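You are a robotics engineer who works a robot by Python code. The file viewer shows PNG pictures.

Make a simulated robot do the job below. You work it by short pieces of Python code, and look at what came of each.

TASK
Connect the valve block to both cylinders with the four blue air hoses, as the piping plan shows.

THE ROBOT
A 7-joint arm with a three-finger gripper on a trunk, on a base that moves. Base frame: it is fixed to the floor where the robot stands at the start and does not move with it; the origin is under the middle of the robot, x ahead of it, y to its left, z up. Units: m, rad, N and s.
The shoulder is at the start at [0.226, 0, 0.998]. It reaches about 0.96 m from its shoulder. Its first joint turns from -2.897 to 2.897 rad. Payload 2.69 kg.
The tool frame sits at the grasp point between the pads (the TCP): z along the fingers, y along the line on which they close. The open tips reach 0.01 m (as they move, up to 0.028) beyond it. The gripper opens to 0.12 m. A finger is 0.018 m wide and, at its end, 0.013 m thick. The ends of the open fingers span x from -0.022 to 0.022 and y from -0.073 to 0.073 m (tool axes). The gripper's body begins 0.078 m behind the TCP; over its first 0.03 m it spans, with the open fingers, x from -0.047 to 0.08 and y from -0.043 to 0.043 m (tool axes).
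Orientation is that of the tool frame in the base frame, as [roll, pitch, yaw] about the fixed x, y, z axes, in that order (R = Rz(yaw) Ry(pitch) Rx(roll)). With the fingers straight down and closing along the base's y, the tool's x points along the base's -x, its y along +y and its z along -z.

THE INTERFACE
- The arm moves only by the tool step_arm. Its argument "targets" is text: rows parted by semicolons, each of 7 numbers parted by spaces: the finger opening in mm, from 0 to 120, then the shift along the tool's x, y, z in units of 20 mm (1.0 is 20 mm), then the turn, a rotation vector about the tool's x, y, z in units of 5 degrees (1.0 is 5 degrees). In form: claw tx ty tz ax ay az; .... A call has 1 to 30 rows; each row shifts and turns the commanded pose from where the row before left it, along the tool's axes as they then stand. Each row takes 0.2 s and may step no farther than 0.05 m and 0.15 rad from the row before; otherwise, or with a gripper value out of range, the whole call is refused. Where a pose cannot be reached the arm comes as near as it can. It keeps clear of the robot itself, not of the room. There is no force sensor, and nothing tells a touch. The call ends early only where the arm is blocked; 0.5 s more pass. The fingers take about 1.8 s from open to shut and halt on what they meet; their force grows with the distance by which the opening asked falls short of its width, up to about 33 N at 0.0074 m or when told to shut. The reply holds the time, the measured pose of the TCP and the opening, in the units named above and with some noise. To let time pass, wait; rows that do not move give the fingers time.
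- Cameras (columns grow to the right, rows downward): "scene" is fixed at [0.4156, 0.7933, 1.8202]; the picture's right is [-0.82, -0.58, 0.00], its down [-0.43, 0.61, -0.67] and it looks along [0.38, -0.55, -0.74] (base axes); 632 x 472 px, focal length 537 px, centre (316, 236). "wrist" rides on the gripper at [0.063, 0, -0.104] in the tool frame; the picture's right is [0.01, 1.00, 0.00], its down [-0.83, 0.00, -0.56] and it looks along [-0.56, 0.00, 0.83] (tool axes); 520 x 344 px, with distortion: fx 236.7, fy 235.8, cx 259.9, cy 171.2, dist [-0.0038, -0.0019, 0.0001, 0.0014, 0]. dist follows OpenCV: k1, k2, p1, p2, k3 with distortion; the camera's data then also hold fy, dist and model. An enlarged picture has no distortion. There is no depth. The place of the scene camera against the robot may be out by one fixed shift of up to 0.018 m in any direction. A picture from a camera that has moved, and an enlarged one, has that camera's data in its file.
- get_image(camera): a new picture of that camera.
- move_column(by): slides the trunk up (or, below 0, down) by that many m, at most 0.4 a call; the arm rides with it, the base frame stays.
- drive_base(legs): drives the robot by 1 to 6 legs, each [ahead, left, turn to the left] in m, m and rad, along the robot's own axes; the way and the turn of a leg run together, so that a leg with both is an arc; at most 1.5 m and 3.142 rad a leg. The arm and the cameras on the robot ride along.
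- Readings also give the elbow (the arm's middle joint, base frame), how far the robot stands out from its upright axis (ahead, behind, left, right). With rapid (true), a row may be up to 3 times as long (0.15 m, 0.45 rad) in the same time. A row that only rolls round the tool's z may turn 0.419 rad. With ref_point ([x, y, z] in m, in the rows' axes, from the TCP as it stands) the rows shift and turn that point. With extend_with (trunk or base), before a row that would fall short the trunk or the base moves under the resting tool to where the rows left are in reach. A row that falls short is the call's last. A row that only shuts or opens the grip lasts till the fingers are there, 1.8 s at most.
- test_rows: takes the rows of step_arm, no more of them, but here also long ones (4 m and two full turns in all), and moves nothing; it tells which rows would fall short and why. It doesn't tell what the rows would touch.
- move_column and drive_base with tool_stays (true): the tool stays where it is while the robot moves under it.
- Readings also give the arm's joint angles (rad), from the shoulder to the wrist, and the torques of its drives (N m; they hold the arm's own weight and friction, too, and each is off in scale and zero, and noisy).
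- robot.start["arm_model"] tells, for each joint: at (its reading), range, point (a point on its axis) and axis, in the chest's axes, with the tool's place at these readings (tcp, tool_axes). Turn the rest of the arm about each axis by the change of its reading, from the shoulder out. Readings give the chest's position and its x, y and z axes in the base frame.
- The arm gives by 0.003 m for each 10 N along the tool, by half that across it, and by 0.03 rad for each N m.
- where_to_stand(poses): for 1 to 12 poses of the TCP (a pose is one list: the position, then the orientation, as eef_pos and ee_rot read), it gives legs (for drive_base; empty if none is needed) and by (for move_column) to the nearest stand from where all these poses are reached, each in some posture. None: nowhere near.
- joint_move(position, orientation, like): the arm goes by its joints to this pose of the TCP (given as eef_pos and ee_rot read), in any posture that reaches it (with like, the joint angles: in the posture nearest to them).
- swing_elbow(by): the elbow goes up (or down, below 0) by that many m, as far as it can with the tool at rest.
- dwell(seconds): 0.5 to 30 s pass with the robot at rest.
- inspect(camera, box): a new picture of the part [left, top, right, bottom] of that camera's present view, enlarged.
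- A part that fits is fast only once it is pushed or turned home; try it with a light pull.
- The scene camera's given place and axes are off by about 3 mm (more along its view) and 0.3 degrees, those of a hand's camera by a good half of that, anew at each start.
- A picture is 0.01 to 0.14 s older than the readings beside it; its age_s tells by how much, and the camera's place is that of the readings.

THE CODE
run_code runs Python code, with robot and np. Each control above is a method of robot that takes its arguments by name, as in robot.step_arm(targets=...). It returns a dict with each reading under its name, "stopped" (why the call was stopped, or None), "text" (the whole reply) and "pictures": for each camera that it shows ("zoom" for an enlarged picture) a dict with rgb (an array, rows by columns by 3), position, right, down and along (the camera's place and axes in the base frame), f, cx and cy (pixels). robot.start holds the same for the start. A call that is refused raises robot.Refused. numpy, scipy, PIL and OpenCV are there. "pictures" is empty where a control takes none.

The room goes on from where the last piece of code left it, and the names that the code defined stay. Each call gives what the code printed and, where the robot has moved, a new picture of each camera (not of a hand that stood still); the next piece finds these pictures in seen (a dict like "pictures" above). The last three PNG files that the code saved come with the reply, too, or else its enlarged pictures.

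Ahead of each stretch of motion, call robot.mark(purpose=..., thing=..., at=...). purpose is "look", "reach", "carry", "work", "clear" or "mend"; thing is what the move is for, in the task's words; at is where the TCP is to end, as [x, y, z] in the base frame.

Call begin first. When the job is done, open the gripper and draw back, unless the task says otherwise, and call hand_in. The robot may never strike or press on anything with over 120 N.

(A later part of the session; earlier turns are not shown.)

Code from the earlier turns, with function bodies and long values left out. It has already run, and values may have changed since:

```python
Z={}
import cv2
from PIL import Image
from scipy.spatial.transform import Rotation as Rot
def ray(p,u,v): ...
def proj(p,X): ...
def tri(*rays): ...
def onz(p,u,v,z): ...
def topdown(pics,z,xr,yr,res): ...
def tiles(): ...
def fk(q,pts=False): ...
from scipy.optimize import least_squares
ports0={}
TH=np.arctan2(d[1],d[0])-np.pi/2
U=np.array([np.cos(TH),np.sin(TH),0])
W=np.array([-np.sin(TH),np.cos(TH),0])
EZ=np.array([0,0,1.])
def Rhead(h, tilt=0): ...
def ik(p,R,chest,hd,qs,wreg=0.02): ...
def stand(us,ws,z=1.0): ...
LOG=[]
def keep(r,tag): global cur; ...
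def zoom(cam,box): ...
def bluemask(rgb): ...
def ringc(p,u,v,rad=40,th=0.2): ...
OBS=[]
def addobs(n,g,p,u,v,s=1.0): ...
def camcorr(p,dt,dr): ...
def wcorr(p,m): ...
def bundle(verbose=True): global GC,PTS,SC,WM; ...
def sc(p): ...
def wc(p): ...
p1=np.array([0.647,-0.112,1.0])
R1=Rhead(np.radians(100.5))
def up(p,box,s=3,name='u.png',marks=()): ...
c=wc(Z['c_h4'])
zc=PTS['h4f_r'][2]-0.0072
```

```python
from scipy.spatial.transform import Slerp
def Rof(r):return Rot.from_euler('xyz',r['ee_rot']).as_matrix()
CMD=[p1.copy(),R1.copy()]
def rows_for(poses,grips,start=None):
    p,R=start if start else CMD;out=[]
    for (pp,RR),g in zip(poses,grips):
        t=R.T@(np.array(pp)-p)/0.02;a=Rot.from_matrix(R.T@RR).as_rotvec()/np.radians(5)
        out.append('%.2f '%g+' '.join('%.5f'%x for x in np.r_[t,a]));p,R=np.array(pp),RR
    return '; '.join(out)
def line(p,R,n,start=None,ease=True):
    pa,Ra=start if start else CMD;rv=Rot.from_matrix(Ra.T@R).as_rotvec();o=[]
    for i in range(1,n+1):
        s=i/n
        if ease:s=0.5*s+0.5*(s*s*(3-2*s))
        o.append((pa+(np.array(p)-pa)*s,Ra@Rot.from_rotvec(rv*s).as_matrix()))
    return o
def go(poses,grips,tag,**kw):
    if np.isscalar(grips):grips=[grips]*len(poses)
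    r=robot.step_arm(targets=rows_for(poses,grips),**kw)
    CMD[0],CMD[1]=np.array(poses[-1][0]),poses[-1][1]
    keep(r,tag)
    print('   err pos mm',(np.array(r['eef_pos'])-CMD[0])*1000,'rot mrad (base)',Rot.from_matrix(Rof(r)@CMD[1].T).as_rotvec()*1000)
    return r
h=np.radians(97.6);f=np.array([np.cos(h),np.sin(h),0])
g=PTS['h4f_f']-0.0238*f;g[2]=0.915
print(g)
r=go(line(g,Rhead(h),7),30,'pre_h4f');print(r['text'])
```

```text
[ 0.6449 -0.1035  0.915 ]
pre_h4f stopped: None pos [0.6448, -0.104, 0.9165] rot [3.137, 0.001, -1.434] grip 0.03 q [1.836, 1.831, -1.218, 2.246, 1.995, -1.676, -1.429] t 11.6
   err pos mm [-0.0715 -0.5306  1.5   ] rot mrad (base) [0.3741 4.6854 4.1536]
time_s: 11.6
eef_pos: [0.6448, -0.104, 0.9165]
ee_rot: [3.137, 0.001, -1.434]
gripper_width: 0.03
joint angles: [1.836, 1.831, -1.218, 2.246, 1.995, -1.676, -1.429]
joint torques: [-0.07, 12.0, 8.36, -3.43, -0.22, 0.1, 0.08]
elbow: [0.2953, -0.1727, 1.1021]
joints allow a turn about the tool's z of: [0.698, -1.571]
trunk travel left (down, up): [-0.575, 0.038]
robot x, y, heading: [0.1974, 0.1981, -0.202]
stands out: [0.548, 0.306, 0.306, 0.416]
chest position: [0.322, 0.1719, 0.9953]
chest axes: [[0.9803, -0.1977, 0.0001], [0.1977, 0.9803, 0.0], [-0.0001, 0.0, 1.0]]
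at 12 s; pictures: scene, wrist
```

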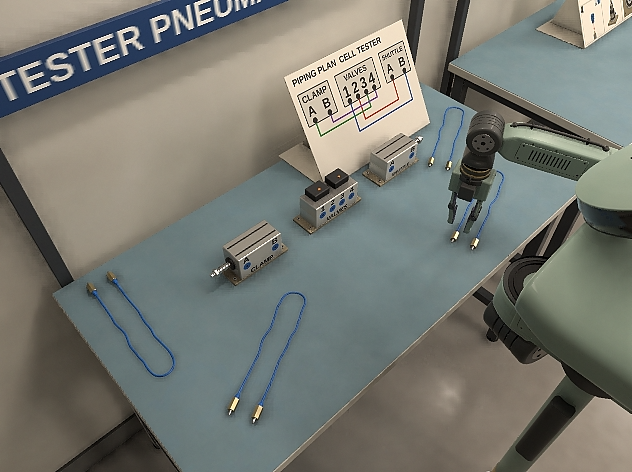

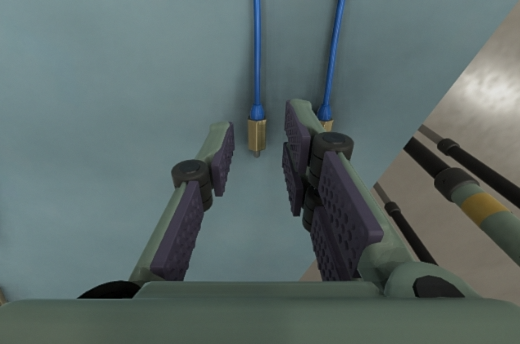

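```python
Z['d_tip']=zoom('wrist',[205,92,335,178])
Z['d_s']=zoom('scene',[425,180,520,255])
Z['d_fit']=zoom('wrist',[215,102,302,160])
```

```text
at 12 s; pictures: 042_zoom.png, 043_zoom.png, 044_zoom.png
```

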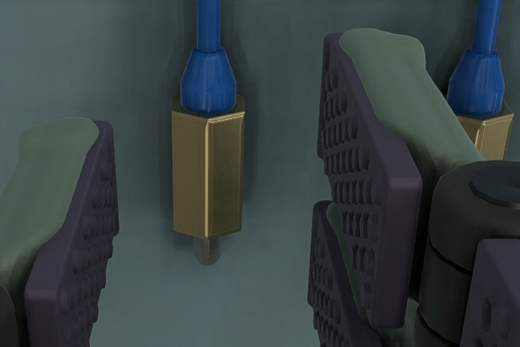

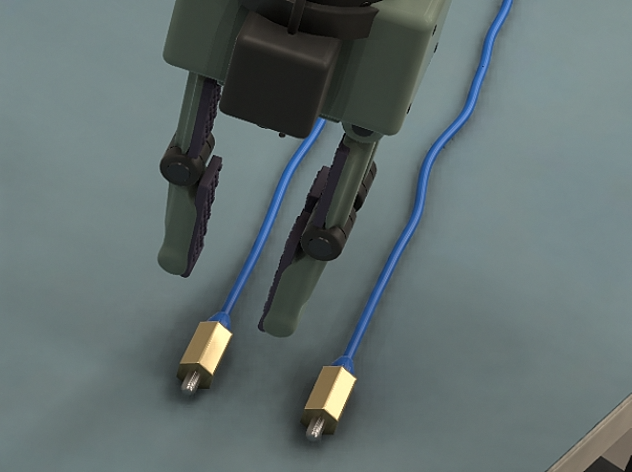

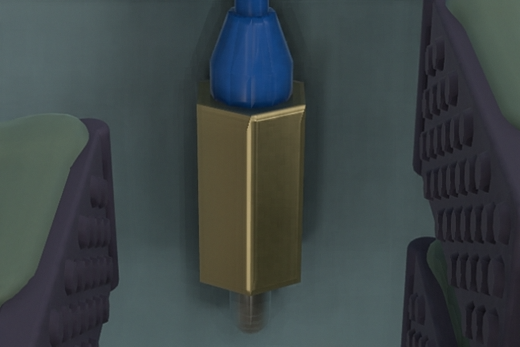

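```python
addobs('h4f_r','p3',Z['d_fit'],251,116,1.5);addobs('h4f_f','p3',Z['d_fit'],249.5,293,1.5)
xb=bundle()
def totool(p,r=None):
    r=r or cur;R=Rof(r);t=np.array(r['eef_pos']);q=dict(p);q['position']=R.T@(np.array(p['position'])-t)
    for k in('right','down','along'):q[k]=R.T@np.array(p[k])
    return q
ct=totool(wc(Z['d_tip']));print({k:ct[k] for k in('position','right','down','along')})
print({k:totool(Z['d_tip'])[k] for k in('position','right','down','along')})
def ony(p,u,v,y):
    o,d=ray(p,u,v);return o+d*(y-o[1])/d[1]
def onx(p,u,v,x):
    o,d=ray(p,u,v);return o+d*(x-o[0])/d[0]
for a,y,x in [((112,122),-.015,.009),((119,234),-.015,-.009),((326,34),.015,.022),((318,155),.015,.004),((313,203),.015,-.004),((307,297),.015,-.022)]:
    print(a,ony(ct,*a,y)*1000,onx(ct,*a,x)*1000)
cs=totool(sc(Z['d_s']))
print(tri(ray(cs,187,278),ray(ct,119,234)),tri(ray(cs,259,329),ray(ct,307,297)))
```

```text
cost 9.228127300831304 n 39
scene [ 0.0022  0.0023 -0.01    0.0006  0.0009  0.0053] [0.0043 0.0034 0.005  0.0031 0.004  0.0027]
wrist [ 0.001   0.0003 -0.0001 -0.0007  0.0013  0.0024] [0.0011 0.0014 0.0016 0.0018 0.0018 0.0022]
line [ 0.8888  0.8929 -0.2034] -11.65507220342658 [0.0012 0.0021 0.0029]
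CA [0.966  0.2838 0.8929] [0.0011 0.001  0.0021]
CB [0.95   0.2052 0.893 ] [0.0009 0.0009 0.0021]
SA [ 0.8709 -0.1779  0.8929] [0.0011 0.0015 0.0021]
SB [ 0.8546 -0.2565  0.8929] [0.0012 0.0017 0.0021]
V1 [0.9202 0.061  0.8929] [0.0008 0.0009 0.0021]
V2 [0.9137 0.03   0.8928] [0.0009 0.001  0.0021]
V3 [ 0.9072 -0.0018  0.8929] [0.0009 0.0011 0.0021]
V4 [ 0.9007 -0.0333  0.8929] [0.0009 0.0012 0.0021]
h2f [0.7946 0.5307 0.8559] [0.0015 0.0014 0.0027]
h2n [0.7481 0.5171 0.8569] [0.0014 0.0014 0.0027]
h4f_f [ 0.6417 -0.08    0.8643] [0.0009 0.0011 0.0022]
h4f_r [ 0.6447 -0.1036  0.8644] [0.0009 0.0011 0.0022]
h4n_f [ 0.5938 -0.0864  0.8642] [0.0011 0.0012 0.0022]
h4n_r [ 0.5971 -0.1097  0.8645] [0.0011 0.0012 0.0023]
p0 [ 0.0002 -0.      0.      0.     -0.0003 -0.0001]
p1 [-0.0001  0.0001  0.0002 -0.0002 -0.0002 -0.0001]
p2 [-0.0001 -0.     -0.0003 -0.0005  0.0004 -0.    ]
p3 [ 0. -0.  0.  0. -0.  0.]
max res 0.6896634773464143
{'position': array([ 0.0624,  0.0012, -0.1046]), 'right': array([ 0.0036,  1.    , -0.0031]), 'down': array([-0.8312,  0.0013, -0.556 ]), 'along': array([-0.556 ,  0.0046,  0.8311])}
{'position': array([ 0.0626,  0.0002, -0.1044]), 'right': array([ 0.0049,  1.    , -0.0007]), 'down': array([-0.8316,  0.0036, -0.5555]), 'along': array([-0.5554,  0.0033,  0.8315])}
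(112, 122) [  5.7663 -15.      35.3114] [  9.     -14.0755  27.3275]
(119, 234) [-14.0239 -15.      35.2082] [ -9.     -13.9354  26.0216]
(326, 34) [26.2067 15.     13.7654] [22.     16.6021 27.5095]
(318, 155) [ 9.852  15.     13.7731] [ 4.     16.5355 26.9471]
(313, 203) [ 1.5239 15.     15.9991] [-4.     16.2513 26.9364]
(307, 297) [-14.1869  15.      15.8712] [-22.      16.4069  28.1559]
(array([-0.0093, -0.0142,  0.0266]), [0.00019101826108933146, 0.00019101826108934748]) (array([-0.0214,  0.0167,  0.0273]), [0.0003941675150587978, 0.0003941675150587851])
at 12 s; pictures: none, as the robot has not moved
```

```python
# finger-gap constraint on the hand camera's mount
FT=totool(Z['d_tip']);FOBS=[((112,122),-1,.009),((119,234),-1,-.009),((326,34),1,.022),((318,155),1,.004),((313,203),1,-.004),((307,297),1,-.022)]
def fres(wm):
    c=wcorr(FT,wm);P=np.array([onx(c,*a,x) for a,s,x in FOBS])
    return [(P[:2,1].mean()+P[2:,1].mean())/2/0.00025,(P[:,2].mean()-0.0272)/0.001]
import inspect as _i
def bundle(verbose=True,only=None):
    global SC,WM,PTS,GC,TH,U,W
    names=sorted({o[0] for o in OBS});groups=sorted({o[1] for o in OBS if o[1]!='scene'})
    X0=[]
    for n in names:
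        rs=[ray(o[2],o[3],o[4]) for o in OBS if o[0]==n]
        X0.append(PTS[n] if n in PTS else tri(*rs)[0])
    x0=np.r_[SC,WM,np.zeros(6*len(groups)),np.ravel(X0),0.889,0.893,TH]
    ng=len(groups)
    def res(x,sp=False):
        sc=x[:6];wm=x[6:12];G=x[12:12+6*ng].reshape(-1,6);P=x[12+6*ng:-3].reshape(-1,3);u0,z0,th=x[-3:]
        r=[]
        for n,g,p,u,v,s in OBS:
            if g=='scene':c=camcorr(p,sc[:3],sc[3:])
            else:
                gg=G[groups.index(g)];c=camcorr(wcorr(p,wm),gg[:3],gg[3:])
            r+=list((proj(c,P[names.index(n)])-[u,v])/s)
        if sp:return np.array(r).reshape(-1,2)
        r+=list(sc[:3]/0.011)+list(sc[3:]/0.005)+list(wm[:3]/0.0017)+list(wm[3:]/0.003)+fres(wm)
        r+=list((G/np.r_[[0.0005]*3,[0.001]*3]).ravel())
        for n in names:
            if n in ports0:
                X=P[names.index(n)];r+=[(X[0]*np.cos(th)+X[1]*np.sin(th)-u0)/0.0003,(X[2]-z0)/0.0003]
        return np.array(r)
    s=least_squares(res,x0,x_scale=0.001)
    x=s.x;SC=x[:6];WM=x[6:12];GC=dict(zip(groups,x[12:12+6*ng].reshape(-1,6)));PTS=dict(zip(names,x[12+6*ng:-3].reshape(-1,3)))
    TH=x[-1];U=np.array([np.cos(TH),np.sin(TH),0]);W=np.array([-np.sin(TH),np.cos(TH),0])
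    C=np.linalg.inv(s.jac.T@s.jac);sd=np.sqrt(np.diag(C))
    if verbose:
        print('cost',2*s.cost,'n',len(s.fun)-len(x));print('scene',SC,sd[:6]);print('wrist',WM,sd[6:12]);print('line',x[-3:],np.degrees(x[-1]),sd[-3:])
        for i,n in enumerate(names):
            if only is None or n in only:print(n,PTS[n],sd[12+6*ng+3*i:15+6*ng+3*i])
        print('last group',groups[-1],GC[groups[-1]],'max res',np.abs(res(x,True)).max())
    return x
xb=bundle(only=['h4f_f','h4f_r','SA','V2'])
d=PTS['h4f_f']-PTS['h4f_r'];h=np.arctan2(d[1],d[0]);f=np.array([np.cos(h),np.sin(h),0]);print(np.degrees(h))
ZR=PTS['h4f_f'][2];ZT=ZR-0.0148;print(ZT)
g=PTS['h4f_f']-0.024*f;g[2]=ZT+0.031
err=np.array(cur['eef_pos'])-CMD[0];print(g,err)
robot.mark(purpose='reach',thing='blue air hose (near right one), far fitting',at=g.tolist())
r=go(line(g-err*[1,1,0.5],Rhead(h-0.003),4),30,'down_h4f')
Z['e_tip']=zoom('wrist',[205,92,335,178])
```

```text
cost 11.425311265264241 n 41
scene [ 0.0021  0.0012 -0.013  -0.0005  0.0002  0.0064] [0.004  0.0031 0.0043 0.003  0.004  0.0024]
wrist [-0.0003  0.0002  0.0003 -0.0011  0.0026  0.0013] [0.0003 0.0005 0.0015 0.0017 0.0014 0.0019]
line [ 0.8893  0.893  -0.2019] -11.565391654077047 [0.0009 0.0015 0.0025]
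SA [ 0.8714 -0.1774  0.893 ] [0.0009 0.0012 0.0015]
V2 [0.9138 0.0303 0.893 ] [0.0007 0.0008 0.0015]
h4f_f [ 0.6427 -0.0798  0.8644] [0.0005 0.0008 0.0016]
h4f_r [ 0.6457 -0.1034  0.8646] [0.0005 0.0007 0.0016]
last group p3 [-0.0001  0.      0.0001  0.      0.      0.    ] max res 0.6977452405376425
97.34743731482045
0.8495957246047843
[ 0.6457 -0.1036  0.8806] [-0.0001 -0.0005  0.0015]
down_h4f stopped: None pos [0.6457, -0.1033, 0.8807] rot [3.139, -0.001, -1.442] grip 0.03 q [1.836, 1.792, -1.302, 2.292, 1.916, -1.623, -1.403] t 12.8
   err pos mm [-0.1045 -0.2377  0.8543] rot mrad (base) [-1.3204  2.4451  3.5581]
at 13 s; pictures: scene, wrist, 046_zoom.png
```

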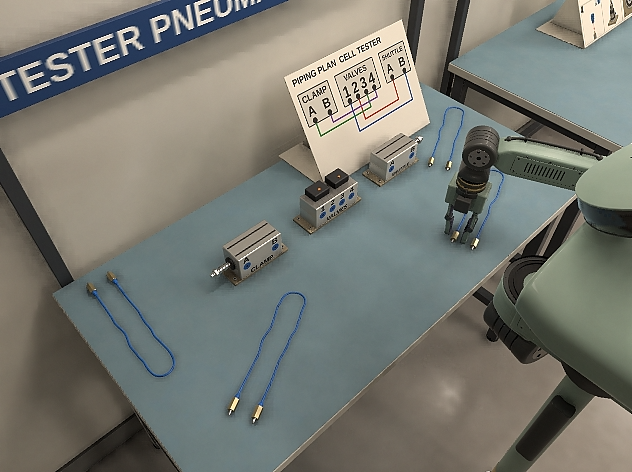

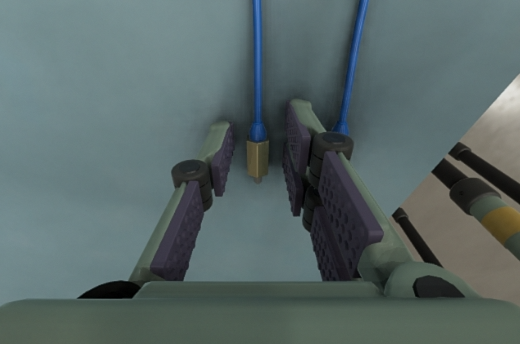

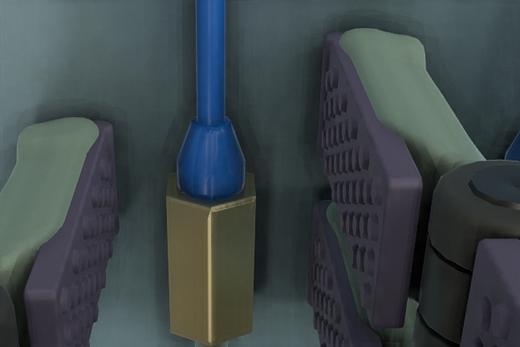

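```python
addobs('h4f_r','p4',Z['e_tip'],210.5,208,1.2);addobs('h4f_f','p4',Z['e_tip'],210.5,345,2)
r=go([(CMD[0],CMD[1])],0,'close_h4f')
Z['f_s']=zoom('scene',[425,195,505,255])
Z['f_tip']=zoom('wrist',[205,120,315,193])
```

```text
close_h4f stopped: None pos [0.6456, -0.1032, 0.8808] rot [3.139, -0.001, -1.442] grip 0.0154 q [1.836, 1.792, -1.302, 2.293, 1.916, -1.625, -1.403] t 13.7
   err pos mm [-0.2045 -0.1377  0.9543] rot mrad (base) [-1.3204  2.4451  3.5581]
at 14 s; pictures: scene, wrist, 049_zoom.png, 050_zoom.png
```

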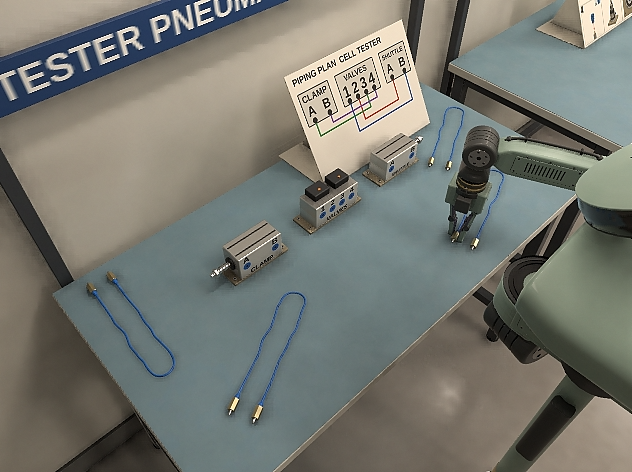

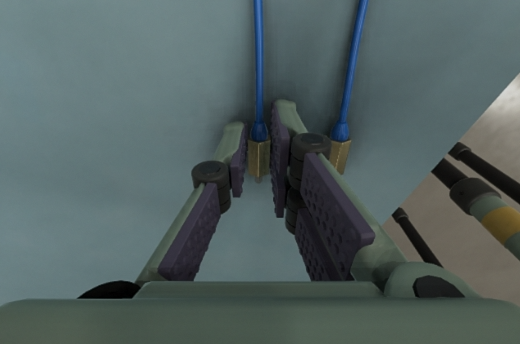

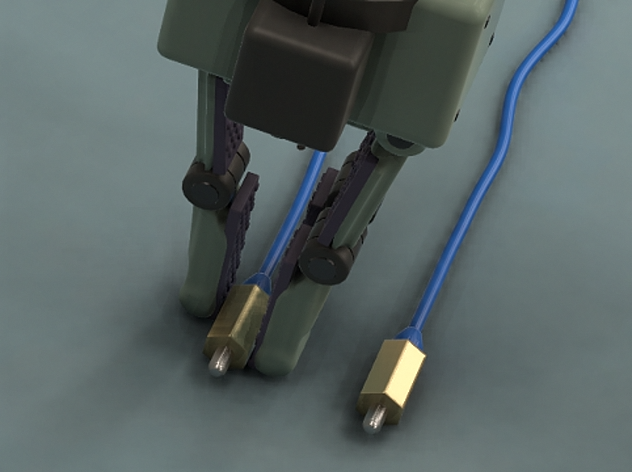

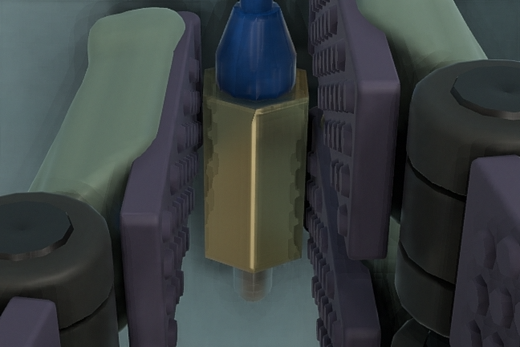

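```python
def onzt(p,u,v,z):return onz(p,u,v,z)
ct=totool(wc(Z['f_tip']));zr=cur['eef_pos'][2]-PTS['h4f_f'][2]
A=onz(ct,257,112,zr);B=onz(ct,253,271,zr);print(zr,A*1000,B*1000,np.linalg.norm(B-A),onz(ct,253,301,zr+0.0075)*1000)
def bez(P,s):
    P=[np.array(x,float) for x in P]
    while len(P)>1:P=[a+(b-a)*s for a,b in zip(P[:-1],P[1:])]
    return P[0]
def sstep(x):x=np.clip(x,0,1);return x*x*(3-2*x)
def curve(ctrl,R,r0=0.1,r1=0.95,dmax=0.04,amax=0.14,start=None,rv=None,nmin=3):
    pa,Ra=start if start else CMD
    if rv is None:rv=Rot.from_matrix(Ra.T@R).as_rotvec()
    S=np.linspace(0,1,801);P=np.array([bez([pa]+list(ctrl),s) for s in S])
    x=np.clip((S-r0)/(r1-r0),0,1);Fr=0.6*x+0.4*sstep(x)
    dl=np.linalg.norm(np.diff(P,axis=0),axis=1)/dmax;da=np.diff(Fr)*np.linalg.norm(rv)/amax
    T=np.r_[0,np.cumsum(np.maximum(dl,da))]
    n=max(nmin,int(np.ceil(T[-1]))+2)
    w=np.ones(n);w[0]=0.45;w[-1]=0.3
    if n>4:w[1]=0.85;w[-2]=0.65
    tt=np.cumsum(w)/w.sum()*T[-1];o=[]
    for t in tt:
        s=np.interp(t,T,S);o.append((bez([pa]+list(ctrl),s),Ra@Rot.from_rotvec(rv*np.interp(s,S,Fr)).as_matrix()))
    o[-1]=(np.array(ctrl[-1],float),R)
    return o
FACE=np.array([B[0],B[1],zr+0.0075])   # hex front centre in tool frame
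yawf=np.arctan2((B-A)[1],-(B-A)[0]);print('fitting yaw in hand deg',np.degrees(yawf))
def insert_pose(port,gap,FACE,yawf=0):
    R=Rhead(TH-yawf);return port-gap*U-R@FACE,R
pi,Ri=insert_pose(PTS['SA'],0.022,FACE,yawf*0.5);print(pi)
path=curve([CMD[0]+[0,0,0.07],pi-0.07*U+[0,0,0.03],pi],Ri,r0=0.12)
print(len(path));t=robot.test_rows(targets=rows_for(path,[0]*len(path)));print(t['text'])
```

```text
0.016404275395215717 [-0.4877  0.5174 16.4043] [-23.7701   0.078   16.4043] 0.02328652196117072 [-34.3177   0.0901  23.9043]
fitting yaw in hand deg -1.081139286237984
[ 0.8265 -0.1686  0.9169]
17
every row is in reach
at 14 s; pictures: scene, wrist
```

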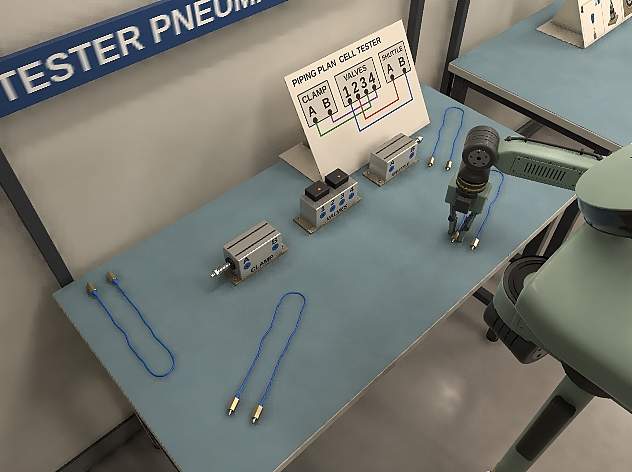

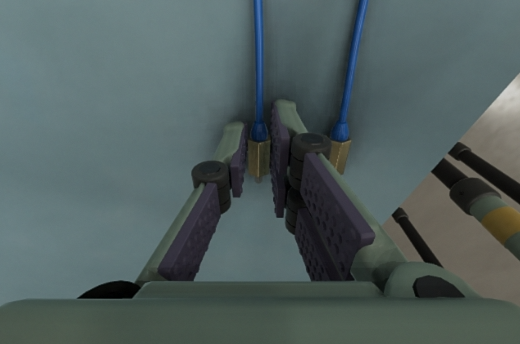

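```python
robot.mark(purpose='carry',thing='blue air hose, fitting to Shuttle A',at=pi.tolist())
r=go(path,0,'pre_SA')
Z['g_s']=zoom('scene',[365,140,445,200])
Z['g_tip']=zoom('wrist',[205,135,325,215])
```

```text
pre_SA stopped: None pos [0.8274, -0.1691, 0.9176] rot [-3.14, 0.002, 2.946] grip 0.0154 q [1.335, 1.89, -1.464, 1.649, 1.897, -1.646, 0.34] t 17.6
   err pos mm [ 0.87   -0.5313  0.6601] rot mrad (base) [-1.9484 -1.6554 -3.1748]
at 18 s; pictures: scene, wrist, 055_zoom.png, 056_zoom.png
```

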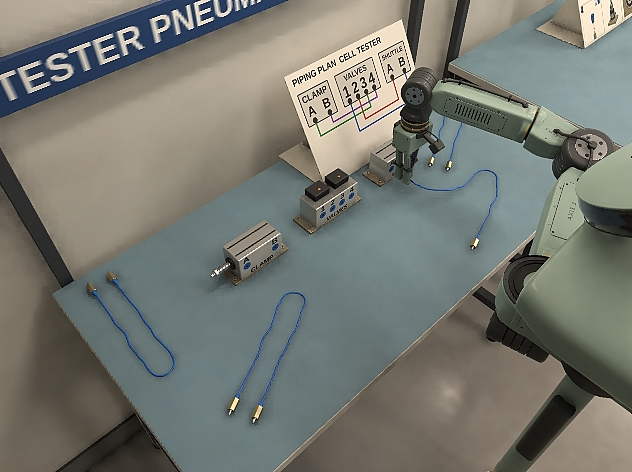

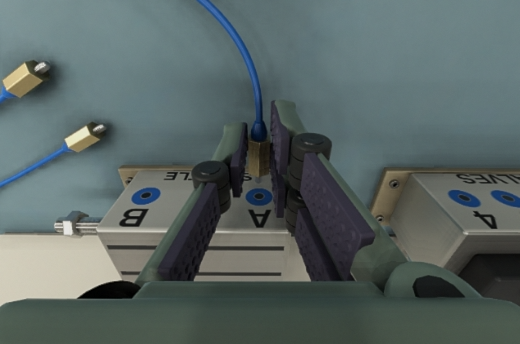

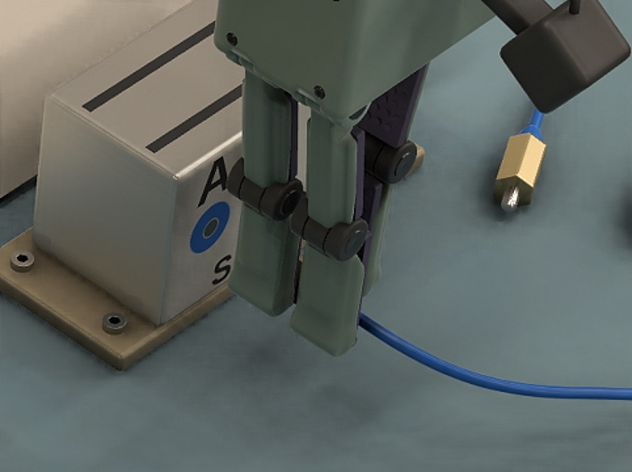

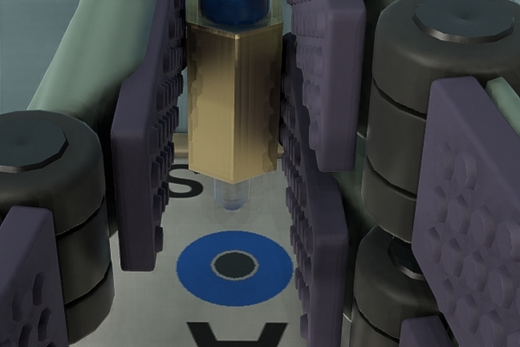

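```python
def subcontour(img,level,seed,rmax,n=120):
    # radial edge search from seed, outermost crossing from inside(>level) to outside
    from scipy.ndimage import map_coordinates
    pts=[]
    for a in np.linspace(0,2*np.pi,n,endpoint=False):
        rr=np.arange(0,rmax,0.25);xs=seed[0]+rr*np.cos(a);ys=seed[1]+rr*np.sin(a)
        ok=(xs>=0)&(ys>=0)&(xs<=img.shape[1]-1)&(ys<=img.shape[0]-1)
        v=map_coordinates(img,[ys[ok],xs[ok]],order=1);ins=v>level
        k=np.where(ins[:-1]&~ins[1:])[0]
        if len(k):
            k=k[0];t=rr[k]+0.25*(v[k]-level)/(v[k]-v[k+1]);pts.append([seed[0]+t*np.cos(a),seed[1]+t*np.sin(a)])
    return np.array(pts)
def onplane(c,u,v,P0,N):
    o,d=ray(c,u,v);return o+d*((P0-o)@N)/(d@N)
def ringfit(p,c,name,rmax=None):
    P0=PTS[name];seed=proj(c,P0);dist=np.linalg.norm(P0-c['position'])
    rmax=rmax or c['f']*0.016/((P0-c['position'])@c['along'])*1.3
    b=cv2.GaussianBlur(bluemask(p['rgb']),(0,0),0.7)
    x0,y0=int(seed[0]),int(seed[1]);w=int(rmax*0.6);sub=b[max(0,y0-w):y0+w,max(0,x0-w):x0+w]
    lev=0.5*(np.percentile(sub,92)+0.0)*0.8
    C=subcontour(b,lev,seed,rmax);Q=np.array([onplane(c,*a,P0,U)-P0 for a in C]);xy=np.c_[Q@W,Q[:,2]]
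    s=least_squares(lambda x:(np.hypot(*(xy-x[:2]).T)-x[2])/0.0001,[0,0,0.0105],loss='cauchy',x_scale=0.001)
    X=P0+s.x[0]*W+s.x[1]*EZ;inl=np.mean(np.abs(s.fun)<2.5)
    return proj(c,X),s.x*1000,inl,len(C)
def portobs(name,g,add=True,half=44):
    wp=robot.get_image(camera='wrist')['pictures']['wrist'];uv=proj(wc(wp),PTS[name])
    l=np.clip(uv[0]-half,0,520-2*half);t=np.clip(uv[1]-half*0.66,0,344-1.32*half)
    p=zoom('wrist',[l,t,l+2*half,t+1.32*half]);o=ringfit(p,wc(p),name);print(name,'px',o[0],'dw,dz,r mm',o[1],'inl',round(o[2],2),o[3])
    if add and o[2]>0.45:addobs(name,g,p,*o[0],1.0)
    return p,o
for n in('SB','V4','V3','SA'):pp,o=portobs(n,'p5')
for n,k in dict(V1='valve',V2='valve',V3='valve',V4='valve',SA='shuttle',SB='shuttle',CA='clamp',CB='clamp').items():print(n,ringfit(Z[k],sc(Z[k]),n))
```

```text
SB px [264.7549 167.2651] dw,dz,r mm [-0.1447 -0.9967  9.6567] inl 1.0 120
V4 px [255.542 166.134] dw,dz,r mm [ 0.5008 -1.1957  9.6268] inl 1.0 120
V3 px [444.3297 166.2738] dw,dz,r mm [ 0.5336 -1.2083  9.6168] inl 1.0 106
SA px [261.9199 167.0514] dw,dz,r mm [ 0.221  -1.0939  9.6647] inl 1.0 120
V1 (array([265.1968, 340.62  ]), array([-0.0566, -0.0665,  9.6292]), np.float64(1.0), 120)
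V2 (array([316.0681, 306.3941]), array([-0.3074,  0.2766,  9.6343]), np.float64(1.0), 120)
V3 (array([365.8696, 272.8967]), array([-0.0394,  0.0739,  9.6186]), np.float64(1.0), 120)
V4 (array([414.5355, 240.1669]), array([-0.0298,  0.0544,  9.6489]), np.float64(1.0), 120)
SA (array([226.7692, 326.4937]), array([0.1059, 0.0699, 9.6732]), np.float64(1.0), 120)
SB (array([339.3692, 250.6791]), array([0.0527, 0.1157, 9.7015]), np.float64(1.0), 120)
CA (array([296.0065, 329.7745]), array([0.0815, 0.1903, 9.5826]), np.float64(1.0), 120)
CB (array([462.0896, 218.0272]), array([-0.0156, -0.1969,  9.5921]), np.float64(1.0), 120)
at 18 s; pictures: 061_zoom.png, 063_zoom.png, 065_zoom.png
```

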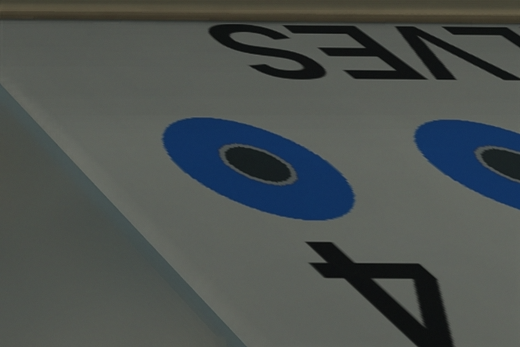

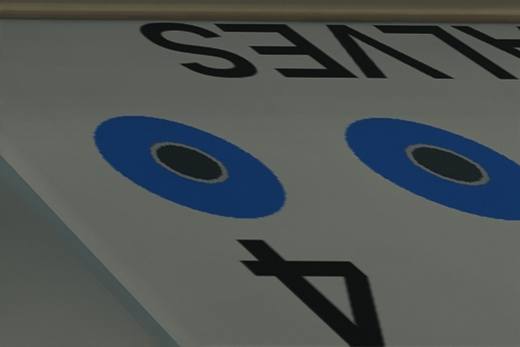

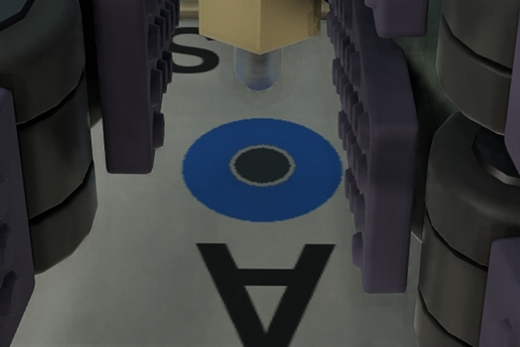

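```python
def replace(n,g,p,c):
    o=ringfit(p,c,n)
    if o[2]>0.45:
        OBS[:]=[x for x in OBS if not(x[0]==n and x[1]==g)];addobs(n,g,p,*o[0],0.7)
    print(n,g,o)
for n,k in dict(V1='valve',V2='valve',V3='valve',V4='valve',SA='shuttle',SB='shuttle',CA='clamp',CB='clamp').items():replace(n,'scene',Z[k],sc(Z[k]))
for n,g,k in [('SB','p0','w_l'),('SA','p0','w_l'),('CA','p1','b_clamp'),('CB','p1','b_clamp'),('V1','p1','b_valve'),('V2','p1','b_valve'),('V1','p2','c_valve'),('V2','p2','c_valve'),('CB','p2','c_clamp'),('CA','p2','c_clamp')]:replace(n,g,Z[k],wc(Z[k]))
xb=bundle()
for n in ports0:print(n,PTS[n]@U,PTS[n]@W,PTS[n][2]-PTS['h4f_f'][2])
ct=totool(wc(Z['g_tip']));zr=0.8808-PTS['h4f_f'][2]
print('ridge',onz(ct,237.5,37,zr)*1000,onz(ct,234.5,183,zr)*1000,'pin',onz(ct,233,210,zr+0.0075)*1000)
gg=GC['p5'];cp=camcorr(wc(Z['g_tip']),gg[:3],gg[3:])
def pt_tool(X,cw,ct):
    B=np.column_stack([cw['right'],cw['down'],cw['along']]);Bt=np.column_stack([ct['right'],ct['down'],ct['along']])
    return Bt@(B.T@(X-cw['position']))+ct['position']
print('port in tool',pt_tool(PTS['SA'],cp,ct)*1000,'U in tool',Rof(cur).T@U)
```

```text
V1 scene (array([265.1968, 340.62  ]), array([-0.0566, -0.0665,  9.6292]), np.float64(1.0), 120)
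V2 scene (array([316.0681, 306.3941]), array([-0.3074,  0.2766,  9.6343]), np.float64(1.0), 120)
V3 scene (array([365.8696, 272.8967]), array([-0.0394,  0.0739,  9.6186]), np.float64(1.0), 120)
V4 scene (array([414.5355, 240.1669]), array([-0.0298,  0.0544,  9.6489]), np.float64(1.0), 120)
SA scene (array([226.7692, 326.4937]), array([0.1059, 0.0699, 9.6732]), np.float64(1.0), 120)
SB scene (array([339.3692, 250.6791]), array([0.0527, 0.1157, 9.7015]), np.float64(1.0), 120)
CA scene (array([296.0065, 329.7745]), array([0.0815, 0.1903, 9.5826]), np.float64(1.0), 120)
CB scene (array([462.0896, 218.0272]), array([-0.0156, -0.1969,  9.5921]), np.float64(1.0), 120)
SB p0 (array([ 94.3783, 237.8314]), array([-0.3329, -0.5769,  9.5606]), np.float64(1.0), 120)
SA p0 (array([250.3863, 253.8052]), array([-0.3834, -0.5883,  9.5601]), np.float64(0.8583333333333333), 120)
CA p1 (array([315.7347, 137.1642]), array([-0.4413, -0.3743,  9.5314]), np.float64(1.0), 120)
CB p1 (array([115.7139, 136.8312]), array([-0.3209, -0.5506,  9.553 ]), np.float64(1.0), 120)
V1 p1 (array([268.5332, 171.3046]), array([-0.1631, -0.3043,  9.5575]), np.float64(1.0), 120)
V2 p1 (array([179.8572, 171.0727]), array([-0.395 , -0.0812,  9.5246]), np.float64(0.8658536585365854), 82)
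V1 p2 (array([ 29.0677, 272.5837]), array([0.088 , 0.5798, 9.5423]), np.float64(1.0), 106)
V2 p2 (array([  5.8193, 184.6846]), array([-0.4772,  0.8463,  9.5706]), np.float64(1.0), 70)
CB p2 (array([131.2705, 154.1598]), array([-0.3184,  0.6858,  9.5285]), np.float64(1.0), 120)
CA p2 (array([170.3462, 302.9353]), array([-1.1951,  1.0879,  9.5141]), np.float64(0.9666666666666667), 120)
cost 10.278474822481497 n 53
scene [ 0.0032  0.0005 -0.0127  0.0005  0.0009  0.0058] [0.0038 0.0025 0.0034 0.0023 0.0038 0.0018]
wrist [-0.0004  0.0001  0.0005 -0.0016  0.0032  0.0023] [0.0003 0.0005 0.0011 0.0015 0.001  0.0014]
line [ 0.889   0.8925 -0.2029] -11.627569581526744 [0.0005 0.0012 0.0019]
CA [0.966  0.2834 0.8925] [0.0007 0.0007 0.0012]
CB [0.9499 0.2051 0.8925] [0.0006 0.0006 0.0012]
SA [ 0.8712 -0.1771  0.8925] [0.0005 0.0005 0.0012]
SB [ 0.8551 -0.2556  0.8925] [0.0006 0.0007 0.0012]
V1 [0.9203 0.0613 0.8926] [0.0005 0.0006 0.0012]
V2 [0.9138 0.03   0.8926] [0.0005 0.0006 0.0012]
V3 [ 0.9074 -0.0016  0.8925] [0.0005 0.0006 0.0012]
V4 [ 0.9009 -0.0329  0.8925] [0.0005 0.0005 0.0012]
h2f [0.7943 0.53   0.8566] [0.0012 0.0008 0.0019]
h2n [0.7479 0.5164 0.8574] [0.0011 0.0008 0.0019]
h4f_f [ 0.6426 -0.0794  0.8641] [0.0004 0.0005 0.0012]
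h4f_r [ 0.6457 -0.103   0.8643] [0.0003 0.0005 0.0013]
h4n_f [ 0.5948 -0.0859  0.864 ] [0.0004 0.0006 0.0013]
h4n_r [ 0.5981 -0.1091  0.8643] [0.0004 0.0005 0.0013]
last group p5 [ 0.0001  0.      0.0002  0.0002 -0.0002 -0.    ] max res 0.6646625315958469
V1 0.8890256703623151 0.24554976740213874 0.028491883194815104
V2 0.8890457478698165 0.213587112894634 0.02848718703834785
V3 0.8890568597987324 0.18134477506447683 0.02841952181349383
V4 0.8890561460582651 0.1493293482088487 0.02842462145874025
SA 0.8890230756224972 0.002121932958970435 0.028462324372178882
SB 0.8890679298786525 -0.07805968213722246 0.028441954565892824
CA 0.8890538322184842 0.47229347462189064 0.028458867213171923
CB 0.8890514113874869 0.39238757240475586 0.028460595574959724
ridge [ 2.2666  0.833  16.7193] [-21.4505   0.5396  16.7193] pin [-31.972    0.3659  24.2193]
port in tool [-44.352    0.6427  25.3151] U in tool [-1.     -0.0073  0.002 ]
at 18 s; pictures: none, as the robot has not moved
```

```python
for k,tag in [('c_h4','above_h4f'),('d_tip','pre_h4f'),('e_tip','down_h4f'),('f_tip','close_h4f'),('g_tip','pre_SA')]:
    rr=dict(LOG)[tag];t=totool(Z[k],rr);t2=totool(rr['pictures']['wrist'],rr) if 'wrist' in rr['pictures'] else t
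    print(k,t['position']*1000,t['along'],t['right'],'|',t2['position']*1000,Z[k]['f'],Z[k]['cx'],Z[k]['cy'])
print(seen['wrist']['position'],Z['g_tip']['position'],pp['position'],cur['pictures']['wrist']['position'])
```

```text
c_h4 [  62.0028    0.4274 -105.7741] [-0.5553  0.0038  0.8316] [ 0.0066  1.     -0.0002] | [  62.0028    0.4274 -105.7741] 1359.6 145.0 537.8
d_tip [  62.6156    0.2301 -104.3627] [-0.5554  0.0033  0.8315] [ 0.0049  1.     -0.0007] | [  62.6156    0.2301 -104.3627] 946.4 219.9 318.8
e_tip [  61.2894    0.4275 -103.138 ] [-0.5578  0.004   0.83  ] [ 0.0047  1.     -0.0016] | [  61.2894    0.4275 -103.138 ] 946.4 219.9 318.8
f_tip [  61.4014    0.3412 -103.1381] [-0.5577  0.0038  0.8301] [ 0.0046  1.     -0.0014] | [  61.4014    0.3412 -103.1381] 1117.7 259.7 243.1
g_tip [  64.8218    0.3033 -104.8305] [-0.5557  0.0047  0.8313] [ 0.0065  0.9999 -0.0013] | [  64.8218    0.3033 -104.8305] 1020.1 238.3 156.8
Traceback (most recent call last):
  File "code26", line 5, in <module>
    print(seen['wrist']['position'],Z['g_tip']['position'],pp['position'],cur['pictures']['wrist']['position'])
                                                                          ~~~~~~~~~~~~~~~^^^^^^^^^
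KeyError: 'wrist'
at 18 s; pictures: none, as the robot has not moved
```

```python
GR=dict(p0=robot.start,p1=dict(LOG)['drive1'],p2=dict(LOG)['above_h4f'],p3=dict(LOG)['pre_h4f'],p4=dict(LOG)['down_h4f'],p5=dict(LOG)['pre_SA'])
for g,rr in GR.items():
    p=[o[2] for o in OBS if o[1]==g][0];t=totool(p,rr)
    ch=np.array(rr['chest position']);A=np.array(rr['chest axes']);pf,Rf=fk(np.array(rr['joint angles']))
    print(g,t['position']*1000,t['along'],t['right'],'base off',(p['position']-np.array(rr['eef_pos'])-Rof(rr)@[.063,0,-.104])*1000,'fk-eef',(ch+A@pf-rr['eef_pos'])*1000)
OBS_bak=list(OBS);SCb,WMb,PTSb=SC.copy(),WM.copy(),dict(PTS)
new=[]
for n,g,p,u,v,s in OBS:
    if g!='scene':
        p=dict(p);rr=GR[g];p['position']=np.array(rr['eef_pos'])+Rof(rr)@FT['position']
    new.append((n,g,p,u,v,s))
OBS[:]=new;xb=bundle(only=['SA','h4f_f']);print(GC)
OBS[:]=OBS_bak;SC,WM,PTS=SCb,WMb,PTSb;xb=bundle(only=['SA','h4f_f']);print(GC)
print(robot.get_image(camera='wrist')['text'])
```

```text
p0 [  64.8005   -0.595  -104.6011] [-0.5552  0.0032  0.8317] [ 0.0046  1.     -0.0008] base off [-1.8001 -0.597   0.6001] fk-eef [-0.9049 -1.0223 -0.5014]
p1 [  63.7969    0.4908 -105.2991] [-0.5553  0.002   0.8316] [0.0055 1.     0.0012] base off [-0.6851  0.6351  1.3003] fk-eef [-120.3786  106.9226    0.4318]
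p2 [  62.0028    0.4274 -105.7741] [-0.5553  0.0038  0.8316] [ 0.0066  1.     -0.0002] base off [-0.5985  0.8935  1.7799] fk-eef [ 84.335  148.8033  -0.3445]
p3 [  62.6156    0.2301 -104.3627] [-0.5554  0.0033  0.8315] [ 0.0049  1.     -0.0007] base off [-0.2787  0.3493  0.3641] fk-eef [ 82.6525 147.0681  -1.759 ]
p4 [  61.2894    0.4275 -103.138 ] [-0.5578  0.004   0.83  ] [ 0.0047  1.     -0.0016] base off [-0.6458  1.6404 -0.8626] fk-eef [ 80.9456 147.6522  -0.0794]
p5 [  64.8218    0.3033 -104.8305] [-0.5557  0.0047  0.8313] [ 0.0065  0.9999 -0.0013] base off [-1.7295  0.6532  0.8263] fk-eef [ 91.6678 222.4831   1.3765]
cost 11.487036643207913 n 53
scene [ 0.0036 -0.0014 -0.0103  0.0017  0.0019  0.0071] [0.0038 0.0025 0.0034 0.0023 0.0038 0.0018]
wrist [-0.0004  0.0003 -0.0009 -0.001   0.0025  0.0021] [0.0003 0.0005 0.0011 0.0015 0.001  0.0014]
line [ 0.8901  0.8929 -0.2024] -11.595582393550682 [0.0005 0.0012 0.0019]
SA [ 0.8722 -0.1776  0.893 ] [0.0005 0.0005 0.0012]
h4f_f [ 0.6432 -0.0804  0.8648] [0.0004 0.0005 0.0012]
last group p5 [-0.0003  0.     -0.0001  0.0001  0.0002  0.    ] max res 0.5206279056768892
{'p0': array([ 0.0001, -0.0002, -0.0001, -0.0002,  0.0001, -0.0005]), 'p1': array([ 0.0001,  0.0002,  0.0003,  0.0002, -0.0006,  0.0001]), 'p2': array([-0.0001,  0.0004,  0.0001,  0.    ,  0.0002,  0.0003]), 'p3': array([ 0.0003, -0.0002, -0.    , -0.0001, -0.0002, -0.0001]), 'p4': array([-0.0001, -0.0002, -0.0002, -0.0002,  0.    ,  0.    ]), 'p5': array([-0.0003,  0.    , -0.0001,  0.0001,  0.0002,  0.    ])}
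cost 10.278474822482533 n 53
scene [ 0.0032  0.0005 -0.0127  0.0005  0.0009  0.0058] [0.0038 0.0025 0.0034 0.0023 0.0038 0.0018]
wrist [-0.0004  0.0001  0.0005 -0.0016  0.0032  0.0023] [0.0003 0.0005 0.0011 0.0015 0.001  0.0014]
line [ 0.889   0.8925 -0.2029] -11.627569580476262 [0.0005 0.0012 0.0019]
SA [ 0.8712 -0.1771  0.8925] [0.0005 0.0005 0.0012]
h4f_f [ 0.6426 -0.0794  0.8641] [0.0004 0.0005 0.0012]
last group p5 [ 0.0001  0.      0.0002  0.0002 -0.0002 -0.    ] max res 0.6646625201971498
{'p0': array([ 0.0002, -0.    ,  0.    , -0.0001, -0.0004,  0.0001]), 'p1': array([-0.    ,  0.0001,  0.0001,  0.0001, -0.0001, -0.0001]), 'p2': array([-0.0001,  0.    , -0.0003, -0.0004,  0.0003,  0.    ]), 'p3': array([-0.    ,  0.0002,  0.0001,  0.0001,  0.    ,  0.    ]), 'p4': array([-0.0002, -0.0003, -0.0001, -0.0002,  0.0001,  0.0001]), 'p5': array([ 0.0001,  0.    ,  0.0002,  0.0002, -0.0002, -0.    ])}
taken
at 18 s; pictures: none, as the robot has not moved
```

```python
Z['g_fit']=zoom('wrist',[216,128,303,186])
up(Z['g_fit'],[170,20,350,347],3,'u.png')
up(Z['e_tip'],[140,100,290,347],4,'u2.png')
```

```text
at 18 s; pictures: u.png, u2.png
```

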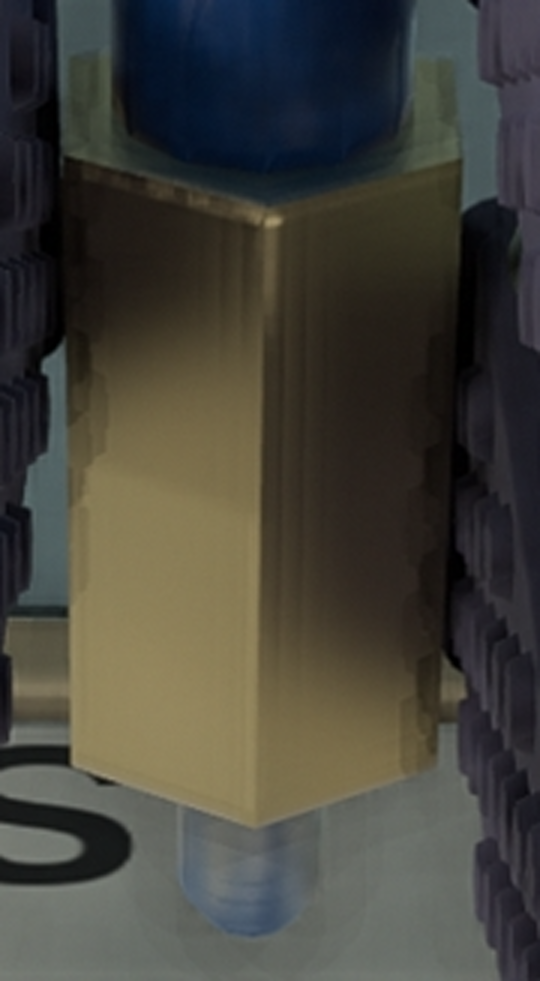

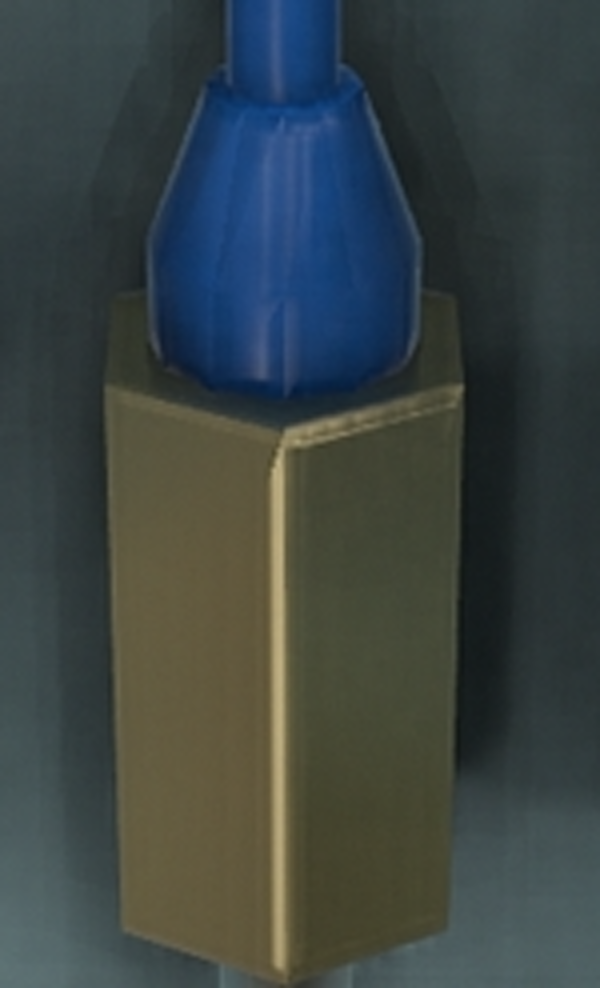

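```python
def fixed(p):
    q=dict(p)
    c=wcorr(FT,WM)
    for k in('position','right','down','along'):q[k]=c[k]
    return q
RH=0.0075;LH=0.024
def hexv(k,front,roll=0):
    a=np.radians(60*k)+roll   # k=0 top, +1 towards tool +y
    return np.array([0 if front else LH,RH*np.sin(a),-RH*np.cos(a)])
def hexfit(c,obs,x0=(-0.024,0,0.0235,0,0,0),pri=0.05):
    def res(x):
        R=Rot.from_rotvec(x[3:]).as_matrix()
        return np.r_[np.ravel([proj(c,x[:3]+R@hexv(k,fr))-uv for k,fr,uv in obs]),x[4]/pri]
    s=least_squares(res,x0,x_scale=[1e-3]*3+[1e-2]*3);sd=np.sqrt(np.diag(np.linalg.inv(s.jac.T@s.jac)))*0.5
    print('face mm',s.x[:3]*1000,'rot deg',np.degrees(s.x[3:]),'rms',np.sqrt(np.mean(s.fun**2)).round(2),'sd',sd[:3]*1000,np.degrees(sd[3:]));return s.x
cv=lambda a,l,t,s:np.array([(a[0]+0.5)/s-0.5+l,(a[1]+0.5)/s-0.5+t])
ob=[(0,0,(268,212)),(-1,0,(63,158)),(1,0,(463,160)),(-2,0,(70,55)),(2,0,(455,57)),(0,1,(256,826)),(-1,1,(73,765)),(1,1,(437,767))]
ob=[(k,fr,cv(a,170,20,3)) for k,fr,a in ob]
xf=hexfit(fixed(Z['g_fit']),ob);xf=hexfit(fixed(Z['g_fit']),ob,pri=0.003)
ob=[(0,0,(282,432)),(-1,0,(104,385)),(1,0,(465,385)),(-2,0,(112,294)),(2,0,(456,294)),(0,1,(284,985)),(-1,1,(122,930)),(1,1,(449,930))]
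ob=[(k,fr,cv(a,140,100,4)) for k,fr,a in ob]
xe=hexfit(fixed(Z['e_tip']),ob);xe=hexfit(fixed(Z['e_tip']),ob,pri=0.003)
WP={n:PTS[n]@W for n in ports0}
WP['SB']=WP['SA']-0.08;WP['CB']=WP['CA']-0.08;m=np.mean([WP['V%d'%i] for i in(1,2,3,4)])
for i in(1,2,3,4):WP['V%d'%i]=m+0.032*(2.5-i)
def portpnp(g,target,rr=None):
    rr=rr or cur;obs=[o for o in OBS if o[1]==g and o[0] in WP];Rt=Rof(rr)
    def res(x):
        w=Rot.from_rotvec(x[3:]).apply(Rt.T@W)
        return np.r_[np.ravel([proj(fixed(p),x[:3]+w*(WP[n]-WP[target]))-[u,v] for n,_,p,u,v,s in obs]),x[3:]/0.01]
    s=least_squares(res,np.r_[Rt.T@(PTS[target]-rr['eef_pos']),0,0,0],x_scale=1e-3)
    print('port in tool mm',s.x[:3]*1000,'rot',s.x[3:],'res',s.fun[:-3].round(1),'by reading',Rt.T@(PTS[target]-rr['eef_pos'])*1000);return s.x
xp=portpnp('p5','SA');print(wcorr(FT,WM)['position'])
```

```text
face mm [-22.9224  -0.0539  23.6823] rot deg [0.6015 0.6155 0.6311] rms 0.35 sd [0.1358 0.0377 0.2044] [0.2375 0.2158 0.095 ]
face mm [-23.1355  -0.0533  23.8861] rot deg [0.599  0.0835 0.6349] rms 0.47 sd [0.1091 0.0378 0.1894] [0.2391 0.0801 0.0956]
face mm [-23.0685  -0.6071  23.2463] rot deg [-0.0515  0.2914 -0.1135] rms 0.16 sd [0.2005 0.056  0.3015] [0.3537 0.3175 0.1416]
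face mm [-23.1768  -0.6076  23.3491] rot deg [-0.0514  0.0198 -0.1144] rms 0.19 sd [0.1586 0.0561 0.2783] [0.3549 0.0831 0.1421]
port in tool mm [-46.4499   0.2883  25.7385] rot [0.0021 0.     0.0027] res [ 0.1 -0.1  0.4 -0.  -0.3 -0.  -0.2  0.1] by reading [-44.4766   0.7028  25.1449]
[ 0.0622 -0.0002 -0.104 ]
at 18 s; pictures: none, as the robot has not moved
```

```python
Rt=Rof(cur)
tgt=CMD[0]+0.012*U+0.00055*W-0.0019*EZ
robot.mark(purpose='work',thing='blue air hose, fitting into Shuttle A',at=(tgt+0.012*U).tolist())
r=go([(CMD[0]+0.006*U+0.00055*W-0.0019*EZ,CMD[1]),(tgt,CMD[1])],0,'mouth_SA')
for n in('SB','V4','V3'):pp,o=portobs(n,'p6')
xp=portpnp('p6','SA')
Z['h_s']=zoom('scene',[365,140,445,200])
Z['h_fit']=zoom('wrist',[216,140,303,198])
```

```text
mouth_SA stopped: None pos [0.838, -0.1714, 0.9158] rot [-3.14, 0.002, 2.946] grip 0.0154 q [1.3, 1.883, -1.475, 1.607, 1.887, -1.649, 0.332] t 18.3
   err pos mm [-0.3946 -0.9515  0.7601] rot mrad (base) [-1.9484 -1.6554 -3.1748]
SB px [244.746  184.6127] dw,dz,r mm [-1.1599  2.1826  9.4884] inl 1.0 120
V4 px [302.3264 200.595 ] dw,dz,r mm [-0.4783  5.177   4.5621] inl 0.2 120
V3 px [479.105  174.1279] dw,dz,r mm [-7.8778  0.3019  4.1656] inl 0.57 35
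port in tool mm [-35.5678  -1.3511  27.1215] rot [ 0.0027  0.     -0.0036] res [ 0. -0. -0.  0.] by reading [-33.6353   0.896   23.3229]
at 18 s; pictures: scene, wrist, 074_zoom.png, 075_zoom.png, 076_zoom.png
```

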